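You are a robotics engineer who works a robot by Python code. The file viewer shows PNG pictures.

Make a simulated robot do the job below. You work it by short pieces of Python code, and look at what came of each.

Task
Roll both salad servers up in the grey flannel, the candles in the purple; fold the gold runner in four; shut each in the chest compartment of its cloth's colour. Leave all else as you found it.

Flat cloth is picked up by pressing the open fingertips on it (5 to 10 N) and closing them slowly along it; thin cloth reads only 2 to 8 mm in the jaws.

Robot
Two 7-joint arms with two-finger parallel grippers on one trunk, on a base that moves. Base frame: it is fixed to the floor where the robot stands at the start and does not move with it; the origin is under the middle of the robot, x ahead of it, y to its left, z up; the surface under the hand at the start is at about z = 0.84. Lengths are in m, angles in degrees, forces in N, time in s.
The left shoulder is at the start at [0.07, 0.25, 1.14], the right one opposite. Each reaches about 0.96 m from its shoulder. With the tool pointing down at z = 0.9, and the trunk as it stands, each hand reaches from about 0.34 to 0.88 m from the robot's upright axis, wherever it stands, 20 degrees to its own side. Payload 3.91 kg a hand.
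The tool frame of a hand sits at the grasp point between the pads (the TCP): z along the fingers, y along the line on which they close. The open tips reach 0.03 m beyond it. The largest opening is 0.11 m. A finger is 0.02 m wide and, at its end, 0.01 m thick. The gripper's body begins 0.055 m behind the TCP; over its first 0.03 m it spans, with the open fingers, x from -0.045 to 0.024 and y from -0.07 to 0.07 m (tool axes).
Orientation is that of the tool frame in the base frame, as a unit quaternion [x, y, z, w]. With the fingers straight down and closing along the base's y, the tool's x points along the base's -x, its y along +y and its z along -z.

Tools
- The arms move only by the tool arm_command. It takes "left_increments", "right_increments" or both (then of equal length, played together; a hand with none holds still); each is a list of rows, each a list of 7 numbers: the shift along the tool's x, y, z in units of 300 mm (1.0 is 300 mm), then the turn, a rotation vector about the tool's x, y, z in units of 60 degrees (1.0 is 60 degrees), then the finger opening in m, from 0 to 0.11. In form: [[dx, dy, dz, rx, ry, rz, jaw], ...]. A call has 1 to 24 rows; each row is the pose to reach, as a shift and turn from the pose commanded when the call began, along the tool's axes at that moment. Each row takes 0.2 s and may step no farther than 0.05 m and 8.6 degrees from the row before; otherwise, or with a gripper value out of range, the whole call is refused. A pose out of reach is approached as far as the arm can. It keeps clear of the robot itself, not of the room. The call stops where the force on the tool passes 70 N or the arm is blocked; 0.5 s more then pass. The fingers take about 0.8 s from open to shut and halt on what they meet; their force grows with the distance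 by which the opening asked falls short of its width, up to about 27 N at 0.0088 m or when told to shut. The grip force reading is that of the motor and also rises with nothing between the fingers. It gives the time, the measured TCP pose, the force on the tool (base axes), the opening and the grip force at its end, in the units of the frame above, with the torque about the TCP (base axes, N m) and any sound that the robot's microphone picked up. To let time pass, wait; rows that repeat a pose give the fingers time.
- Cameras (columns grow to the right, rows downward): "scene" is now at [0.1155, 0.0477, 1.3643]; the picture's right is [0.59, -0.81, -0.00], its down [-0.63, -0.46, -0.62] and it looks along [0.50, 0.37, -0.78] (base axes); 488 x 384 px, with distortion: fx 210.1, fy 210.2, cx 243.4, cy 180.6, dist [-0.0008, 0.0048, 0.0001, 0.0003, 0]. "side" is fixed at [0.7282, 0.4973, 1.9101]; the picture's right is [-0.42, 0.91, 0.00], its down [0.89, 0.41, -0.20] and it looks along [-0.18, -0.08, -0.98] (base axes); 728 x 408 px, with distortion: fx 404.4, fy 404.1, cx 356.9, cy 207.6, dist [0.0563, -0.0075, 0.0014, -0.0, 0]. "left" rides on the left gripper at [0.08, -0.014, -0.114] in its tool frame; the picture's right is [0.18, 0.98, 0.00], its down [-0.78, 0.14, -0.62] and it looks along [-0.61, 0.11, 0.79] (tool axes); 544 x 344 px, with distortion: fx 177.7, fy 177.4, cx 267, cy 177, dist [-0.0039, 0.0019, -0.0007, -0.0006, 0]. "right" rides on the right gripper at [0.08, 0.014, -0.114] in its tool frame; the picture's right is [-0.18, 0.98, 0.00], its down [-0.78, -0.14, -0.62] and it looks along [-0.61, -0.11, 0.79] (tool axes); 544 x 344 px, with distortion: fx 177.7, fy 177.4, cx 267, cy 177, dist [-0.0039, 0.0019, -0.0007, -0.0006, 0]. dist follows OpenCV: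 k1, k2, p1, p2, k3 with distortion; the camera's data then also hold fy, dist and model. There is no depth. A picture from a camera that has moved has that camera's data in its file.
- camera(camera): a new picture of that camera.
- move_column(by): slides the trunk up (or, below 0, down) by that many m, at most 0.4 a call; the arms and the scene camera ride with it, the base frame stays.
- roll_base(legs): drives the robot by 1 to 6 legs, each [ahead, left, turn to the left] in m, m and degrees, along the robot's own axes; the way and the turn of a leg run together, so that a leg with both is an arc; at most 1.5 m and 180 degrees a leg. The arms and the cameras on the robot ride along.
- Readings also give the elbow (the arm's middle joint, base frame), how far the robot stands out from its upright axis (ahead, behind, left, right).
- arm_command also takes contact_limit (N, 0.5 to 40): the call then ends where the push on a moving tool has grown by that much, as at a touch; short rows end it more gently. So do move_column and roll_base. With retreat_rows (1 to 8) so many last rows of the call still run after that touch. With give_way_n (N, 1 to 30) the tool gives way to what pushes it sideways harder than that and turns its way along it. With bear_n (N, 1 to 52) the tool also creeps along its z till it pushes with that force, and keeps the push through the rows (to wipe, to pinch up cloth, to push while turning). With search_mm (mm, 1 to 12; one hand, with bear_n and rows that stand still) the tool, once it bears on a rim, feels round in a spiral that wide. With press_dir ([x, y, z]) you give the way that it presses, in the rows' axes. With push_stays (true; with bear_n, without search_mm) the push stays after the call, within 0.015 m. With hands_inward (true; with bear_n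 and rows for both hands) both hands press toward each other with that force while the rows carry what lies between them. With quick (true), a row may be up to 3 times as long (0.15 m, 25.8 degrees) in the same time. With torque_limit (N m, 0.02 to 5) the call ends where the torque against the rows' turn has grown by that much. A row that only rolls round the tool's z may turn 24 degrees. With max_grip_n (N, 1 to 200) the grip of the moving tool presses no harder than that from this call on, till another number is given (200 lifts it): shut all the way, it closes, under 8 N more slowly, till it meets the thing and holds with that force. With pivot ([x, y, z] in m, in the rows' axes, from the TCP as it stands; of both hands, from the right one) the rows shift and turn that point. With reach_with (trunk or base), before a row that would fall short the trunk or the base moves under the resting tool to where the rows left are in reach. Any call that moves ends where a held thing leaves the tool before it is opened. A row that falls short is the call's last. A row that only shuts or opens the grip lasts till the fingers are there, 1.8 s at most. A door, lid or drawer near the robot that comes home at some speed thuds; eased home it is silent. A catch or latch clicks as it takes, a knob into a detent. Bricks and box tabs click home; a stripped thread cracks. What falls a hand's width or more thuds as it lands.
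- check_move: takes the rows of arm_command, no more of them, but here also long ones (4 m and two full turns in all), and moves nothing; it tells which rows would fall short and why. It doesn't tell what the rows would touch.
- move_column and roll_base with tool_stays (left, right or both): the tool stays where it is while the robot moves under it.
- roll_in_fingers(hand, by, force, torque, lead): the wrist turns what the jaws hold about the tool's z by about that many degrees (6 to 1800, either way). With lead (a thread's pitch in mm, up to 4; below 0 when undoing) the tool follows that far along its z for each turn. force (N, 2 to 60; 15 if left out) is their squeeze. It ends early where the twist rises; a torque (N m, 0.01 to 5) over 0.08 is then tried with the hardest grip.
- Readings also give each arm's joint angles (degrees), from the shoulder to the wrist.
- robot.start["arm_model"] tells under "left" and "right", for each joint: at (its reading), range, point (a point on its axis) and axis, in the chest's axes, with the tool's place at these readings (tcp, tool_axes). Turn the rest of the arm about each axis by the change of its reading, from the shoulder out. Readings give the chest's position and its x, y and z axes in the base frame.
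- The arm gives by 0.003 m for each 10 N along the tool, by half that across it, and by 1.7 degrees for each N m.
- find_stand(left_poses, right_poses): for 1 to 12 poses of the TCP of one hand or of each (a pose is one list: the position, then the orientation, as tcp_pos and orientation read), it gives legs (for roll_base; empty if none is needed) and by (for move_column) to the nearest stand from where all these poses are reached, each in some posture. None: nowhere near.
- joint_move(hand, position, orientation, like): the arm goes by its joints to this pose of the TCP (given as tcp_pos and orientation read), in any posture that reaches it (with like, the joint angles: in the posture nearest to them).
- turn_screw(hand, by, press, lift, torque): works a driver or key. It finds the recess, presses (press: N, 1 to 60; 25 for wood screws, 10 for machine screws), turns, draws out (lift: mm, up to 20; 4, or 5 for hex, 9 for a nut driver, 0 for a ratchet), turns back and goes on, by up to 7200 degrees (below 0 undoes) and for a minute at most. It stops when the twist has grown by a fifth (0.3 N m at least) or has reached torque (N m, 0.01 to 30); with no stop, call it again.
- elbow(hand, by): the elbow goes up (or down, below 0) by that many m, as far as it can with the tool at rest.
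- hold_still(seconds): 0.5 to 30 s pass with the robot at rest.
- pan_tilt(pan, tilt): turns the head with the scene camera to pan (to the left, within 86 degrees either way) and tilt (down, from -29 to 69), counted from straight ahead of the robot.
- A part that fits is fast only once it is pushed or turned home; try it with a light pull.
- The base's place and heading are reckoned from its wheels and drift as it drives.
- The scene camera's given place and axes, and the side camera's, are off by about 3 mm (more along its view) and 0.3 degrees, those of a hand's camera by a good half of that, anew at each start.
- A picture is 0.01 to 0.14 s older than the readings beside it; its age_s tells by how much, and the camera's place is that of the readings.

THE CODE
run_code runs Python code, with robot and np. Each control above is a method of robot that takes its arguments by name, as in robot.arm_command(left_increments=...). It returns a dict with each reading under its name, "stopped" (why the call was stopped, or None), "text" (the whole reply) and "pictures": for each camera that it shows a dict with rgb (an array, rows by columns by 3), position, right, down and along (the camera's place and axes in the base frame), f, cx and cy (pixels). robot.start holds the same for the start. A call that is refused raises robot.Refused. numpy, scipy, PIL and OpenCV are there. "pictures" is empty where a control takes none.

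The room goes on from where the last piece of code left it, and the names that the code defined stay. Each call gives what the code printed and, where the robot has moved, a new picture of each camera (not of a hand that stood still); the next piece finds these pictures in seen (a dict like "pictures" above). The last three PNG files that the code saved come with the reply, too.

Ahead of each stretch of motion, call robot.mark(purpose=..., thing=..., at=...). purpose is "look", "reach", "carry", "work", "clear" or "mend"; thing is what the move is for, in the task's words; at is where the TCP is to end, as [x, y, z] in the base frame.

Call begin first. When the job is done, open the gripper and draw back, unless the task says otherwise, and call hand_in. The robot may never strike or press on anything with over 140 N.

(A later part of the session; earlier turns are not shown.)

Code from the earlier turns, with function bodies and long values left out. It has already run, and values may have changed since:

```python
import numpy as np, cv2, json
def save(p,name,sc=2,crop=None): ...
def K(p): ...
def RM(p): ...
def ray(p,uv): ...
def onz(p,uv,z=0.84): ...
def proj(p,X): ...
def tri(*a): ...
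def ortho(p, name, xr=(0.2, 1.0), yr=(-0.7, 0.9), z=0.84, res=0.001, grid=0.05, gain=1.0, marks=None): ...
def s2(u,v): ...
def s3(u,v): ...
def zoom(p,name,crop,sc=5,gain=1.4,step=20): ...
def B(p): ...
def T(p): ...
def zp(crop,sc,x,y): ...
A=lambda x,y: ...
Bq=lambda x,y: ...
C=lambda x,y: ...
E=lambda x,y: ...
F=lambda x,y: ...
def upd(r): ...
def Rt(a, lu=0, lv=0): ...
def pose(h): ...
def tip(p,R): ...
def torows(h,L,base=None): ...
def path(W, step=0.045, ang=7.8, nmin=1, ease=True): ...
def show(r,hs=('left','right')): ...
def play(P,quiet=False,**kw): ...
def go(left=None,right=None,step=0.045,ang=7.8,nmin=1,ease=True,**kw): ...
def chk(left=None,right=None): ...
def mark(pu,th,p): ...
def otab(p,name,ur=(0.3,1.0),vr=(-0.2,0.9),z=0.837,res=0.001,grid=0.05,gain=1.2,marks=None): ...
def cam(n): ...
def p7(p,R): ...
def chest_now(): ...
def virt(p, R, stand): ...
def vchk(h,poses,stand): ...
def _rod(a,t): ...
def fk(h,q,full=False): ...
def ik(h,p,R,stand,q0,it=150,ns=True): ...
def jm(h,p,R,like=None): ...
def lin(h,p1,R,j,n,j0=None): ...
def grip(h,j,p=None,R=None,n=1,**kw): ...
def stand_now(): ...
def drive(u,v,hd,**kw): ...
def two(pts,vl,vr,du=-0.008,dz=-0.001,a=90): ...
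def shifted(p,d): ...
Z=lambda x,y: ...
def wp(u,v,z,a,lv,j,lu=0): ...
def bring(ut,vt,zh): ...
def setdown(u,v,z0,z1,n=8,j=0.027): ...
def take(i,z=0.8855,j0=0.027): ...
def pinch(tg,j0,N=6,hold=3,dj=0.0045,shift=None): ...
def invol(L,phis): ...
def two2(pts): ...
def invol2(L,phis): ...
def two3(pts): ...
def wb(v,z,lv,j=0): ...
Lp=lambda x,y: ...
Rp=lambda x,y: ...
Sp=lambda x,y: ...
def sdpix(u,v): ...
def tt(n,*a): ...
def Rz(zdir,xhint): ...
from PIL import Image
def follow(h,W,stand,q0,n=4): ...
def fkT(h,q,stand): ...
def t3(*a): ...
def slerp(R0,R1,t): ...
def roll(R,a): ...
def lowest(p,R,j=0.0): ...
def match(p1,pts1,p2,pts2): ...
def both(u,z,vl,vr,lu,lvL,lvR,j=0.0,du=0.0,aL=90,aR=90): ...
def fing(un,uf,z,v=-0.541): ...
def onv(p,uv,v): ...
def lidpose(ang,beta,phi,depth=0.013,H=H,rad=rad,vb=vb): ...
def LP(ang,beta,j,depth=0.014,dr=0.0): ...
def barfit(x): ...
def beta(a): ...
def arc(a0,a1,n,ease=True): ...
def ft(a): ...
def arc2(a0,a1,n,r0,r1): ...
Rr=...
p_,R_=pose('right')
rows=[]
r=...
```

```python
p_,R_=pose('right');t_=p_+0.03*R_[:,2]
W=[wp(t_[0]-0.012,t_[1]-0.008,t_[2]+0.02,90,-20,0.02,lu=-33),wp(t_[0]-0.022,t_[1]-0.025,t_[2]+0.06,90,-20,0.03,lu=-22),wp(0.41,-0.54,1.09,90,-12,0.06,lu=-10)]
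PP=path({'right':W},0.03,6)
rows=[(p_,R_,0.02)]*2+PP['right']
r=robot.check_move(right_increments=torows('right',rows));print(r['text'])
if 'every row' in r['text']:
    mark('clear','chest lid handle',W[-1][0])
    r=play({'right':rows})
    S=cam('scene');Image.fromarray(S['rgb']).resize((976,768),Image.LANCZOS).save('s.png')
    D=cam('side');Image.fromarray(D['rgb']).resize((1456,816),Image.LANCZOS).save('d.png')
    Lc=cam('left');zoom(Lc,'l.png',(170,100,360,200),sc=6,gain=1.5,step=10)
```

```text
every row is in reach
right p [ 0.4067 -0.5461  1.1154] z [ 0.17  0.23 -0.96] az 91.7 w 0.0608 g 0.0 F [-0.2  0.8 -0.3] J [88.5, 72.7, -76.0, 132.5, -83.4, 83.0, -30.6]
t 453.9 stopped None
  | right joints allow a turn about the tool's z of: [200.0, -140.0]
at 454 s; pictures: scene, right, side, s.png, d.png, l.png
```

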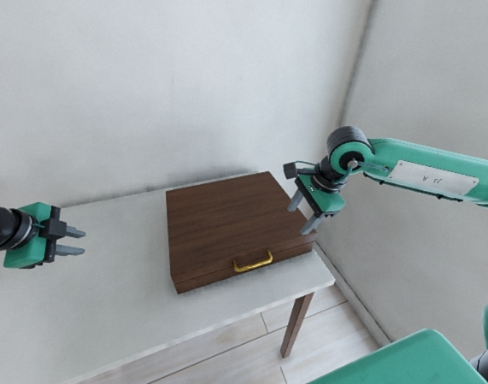

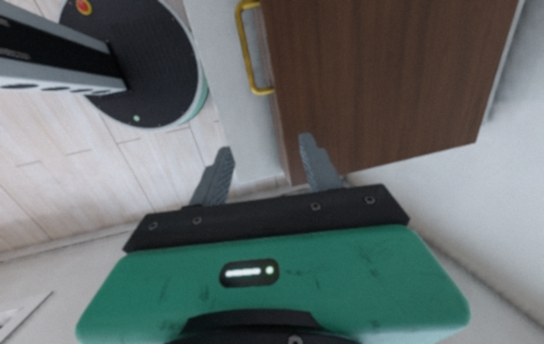

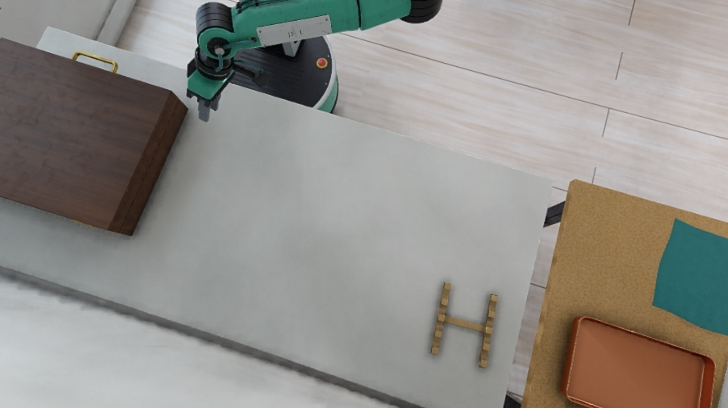

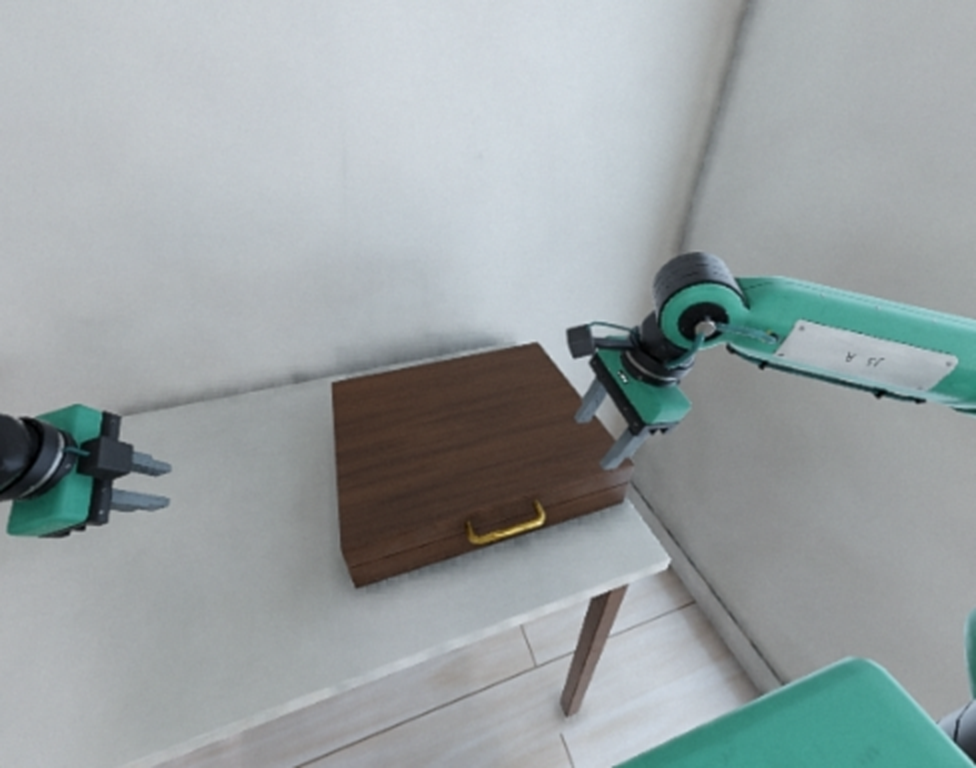

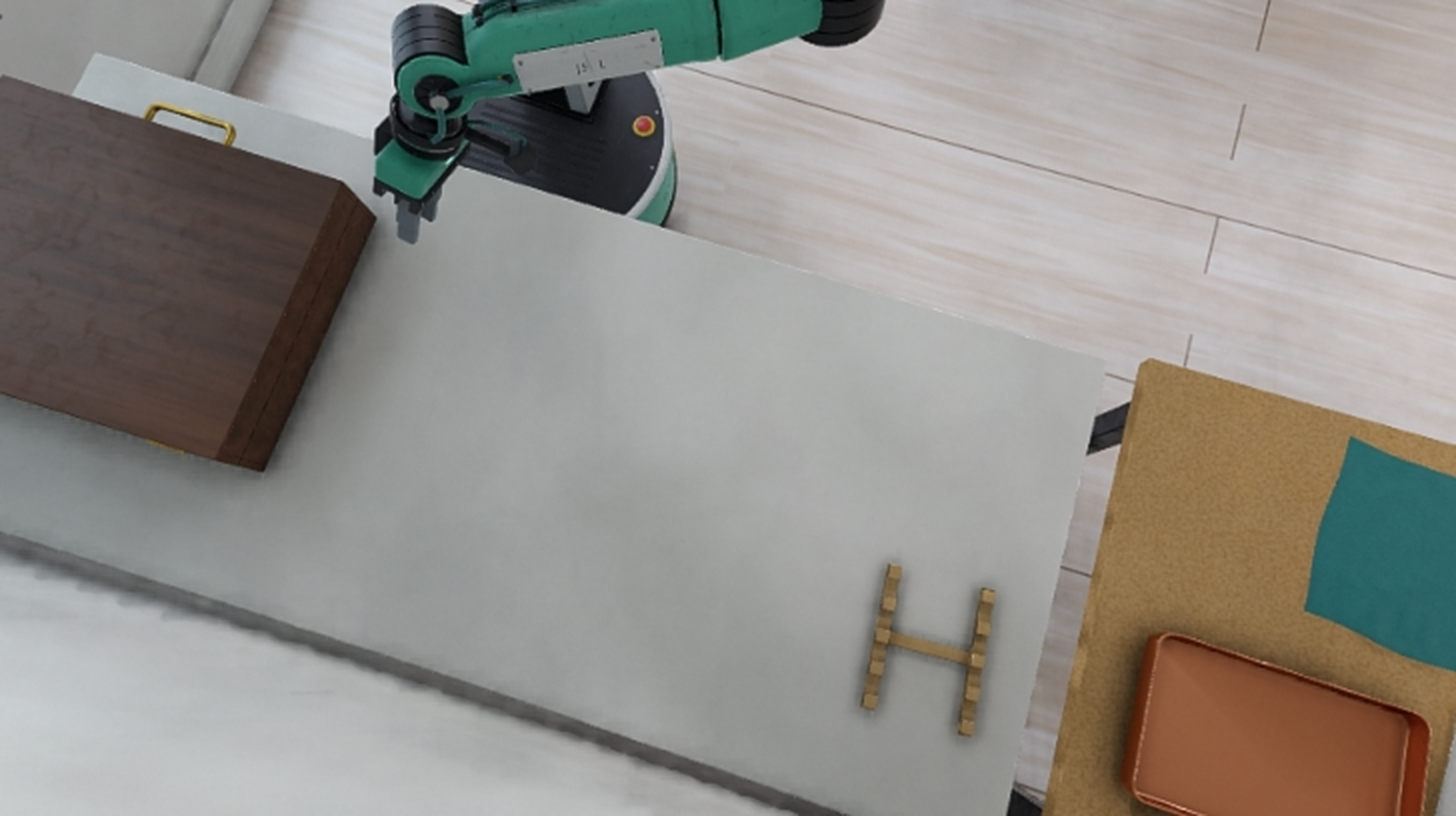

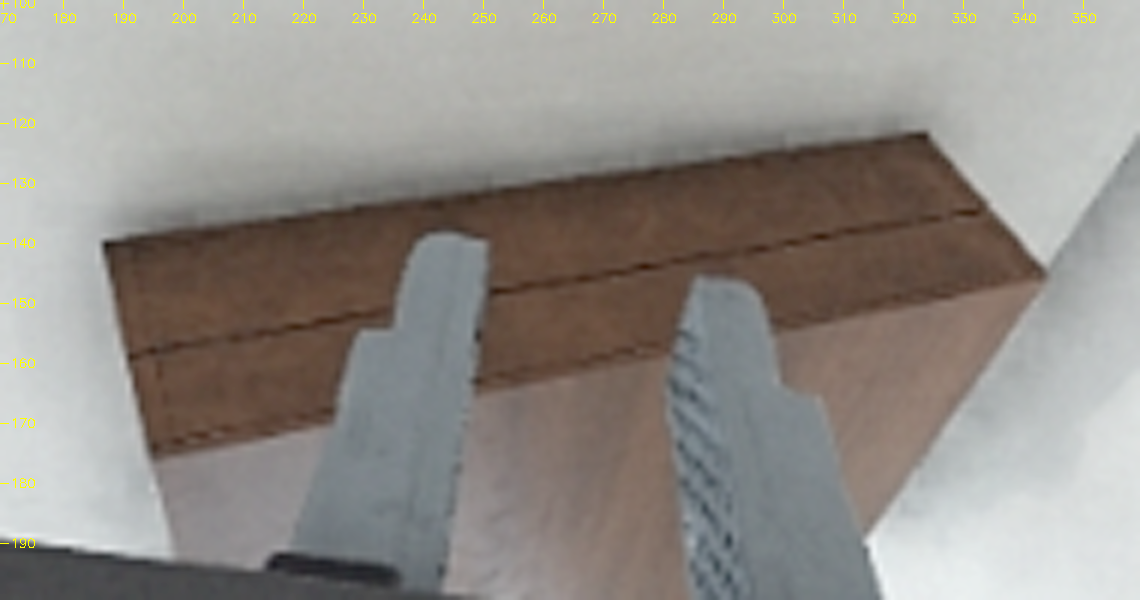

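Request:
hand_in()

```text
Handed in.
```

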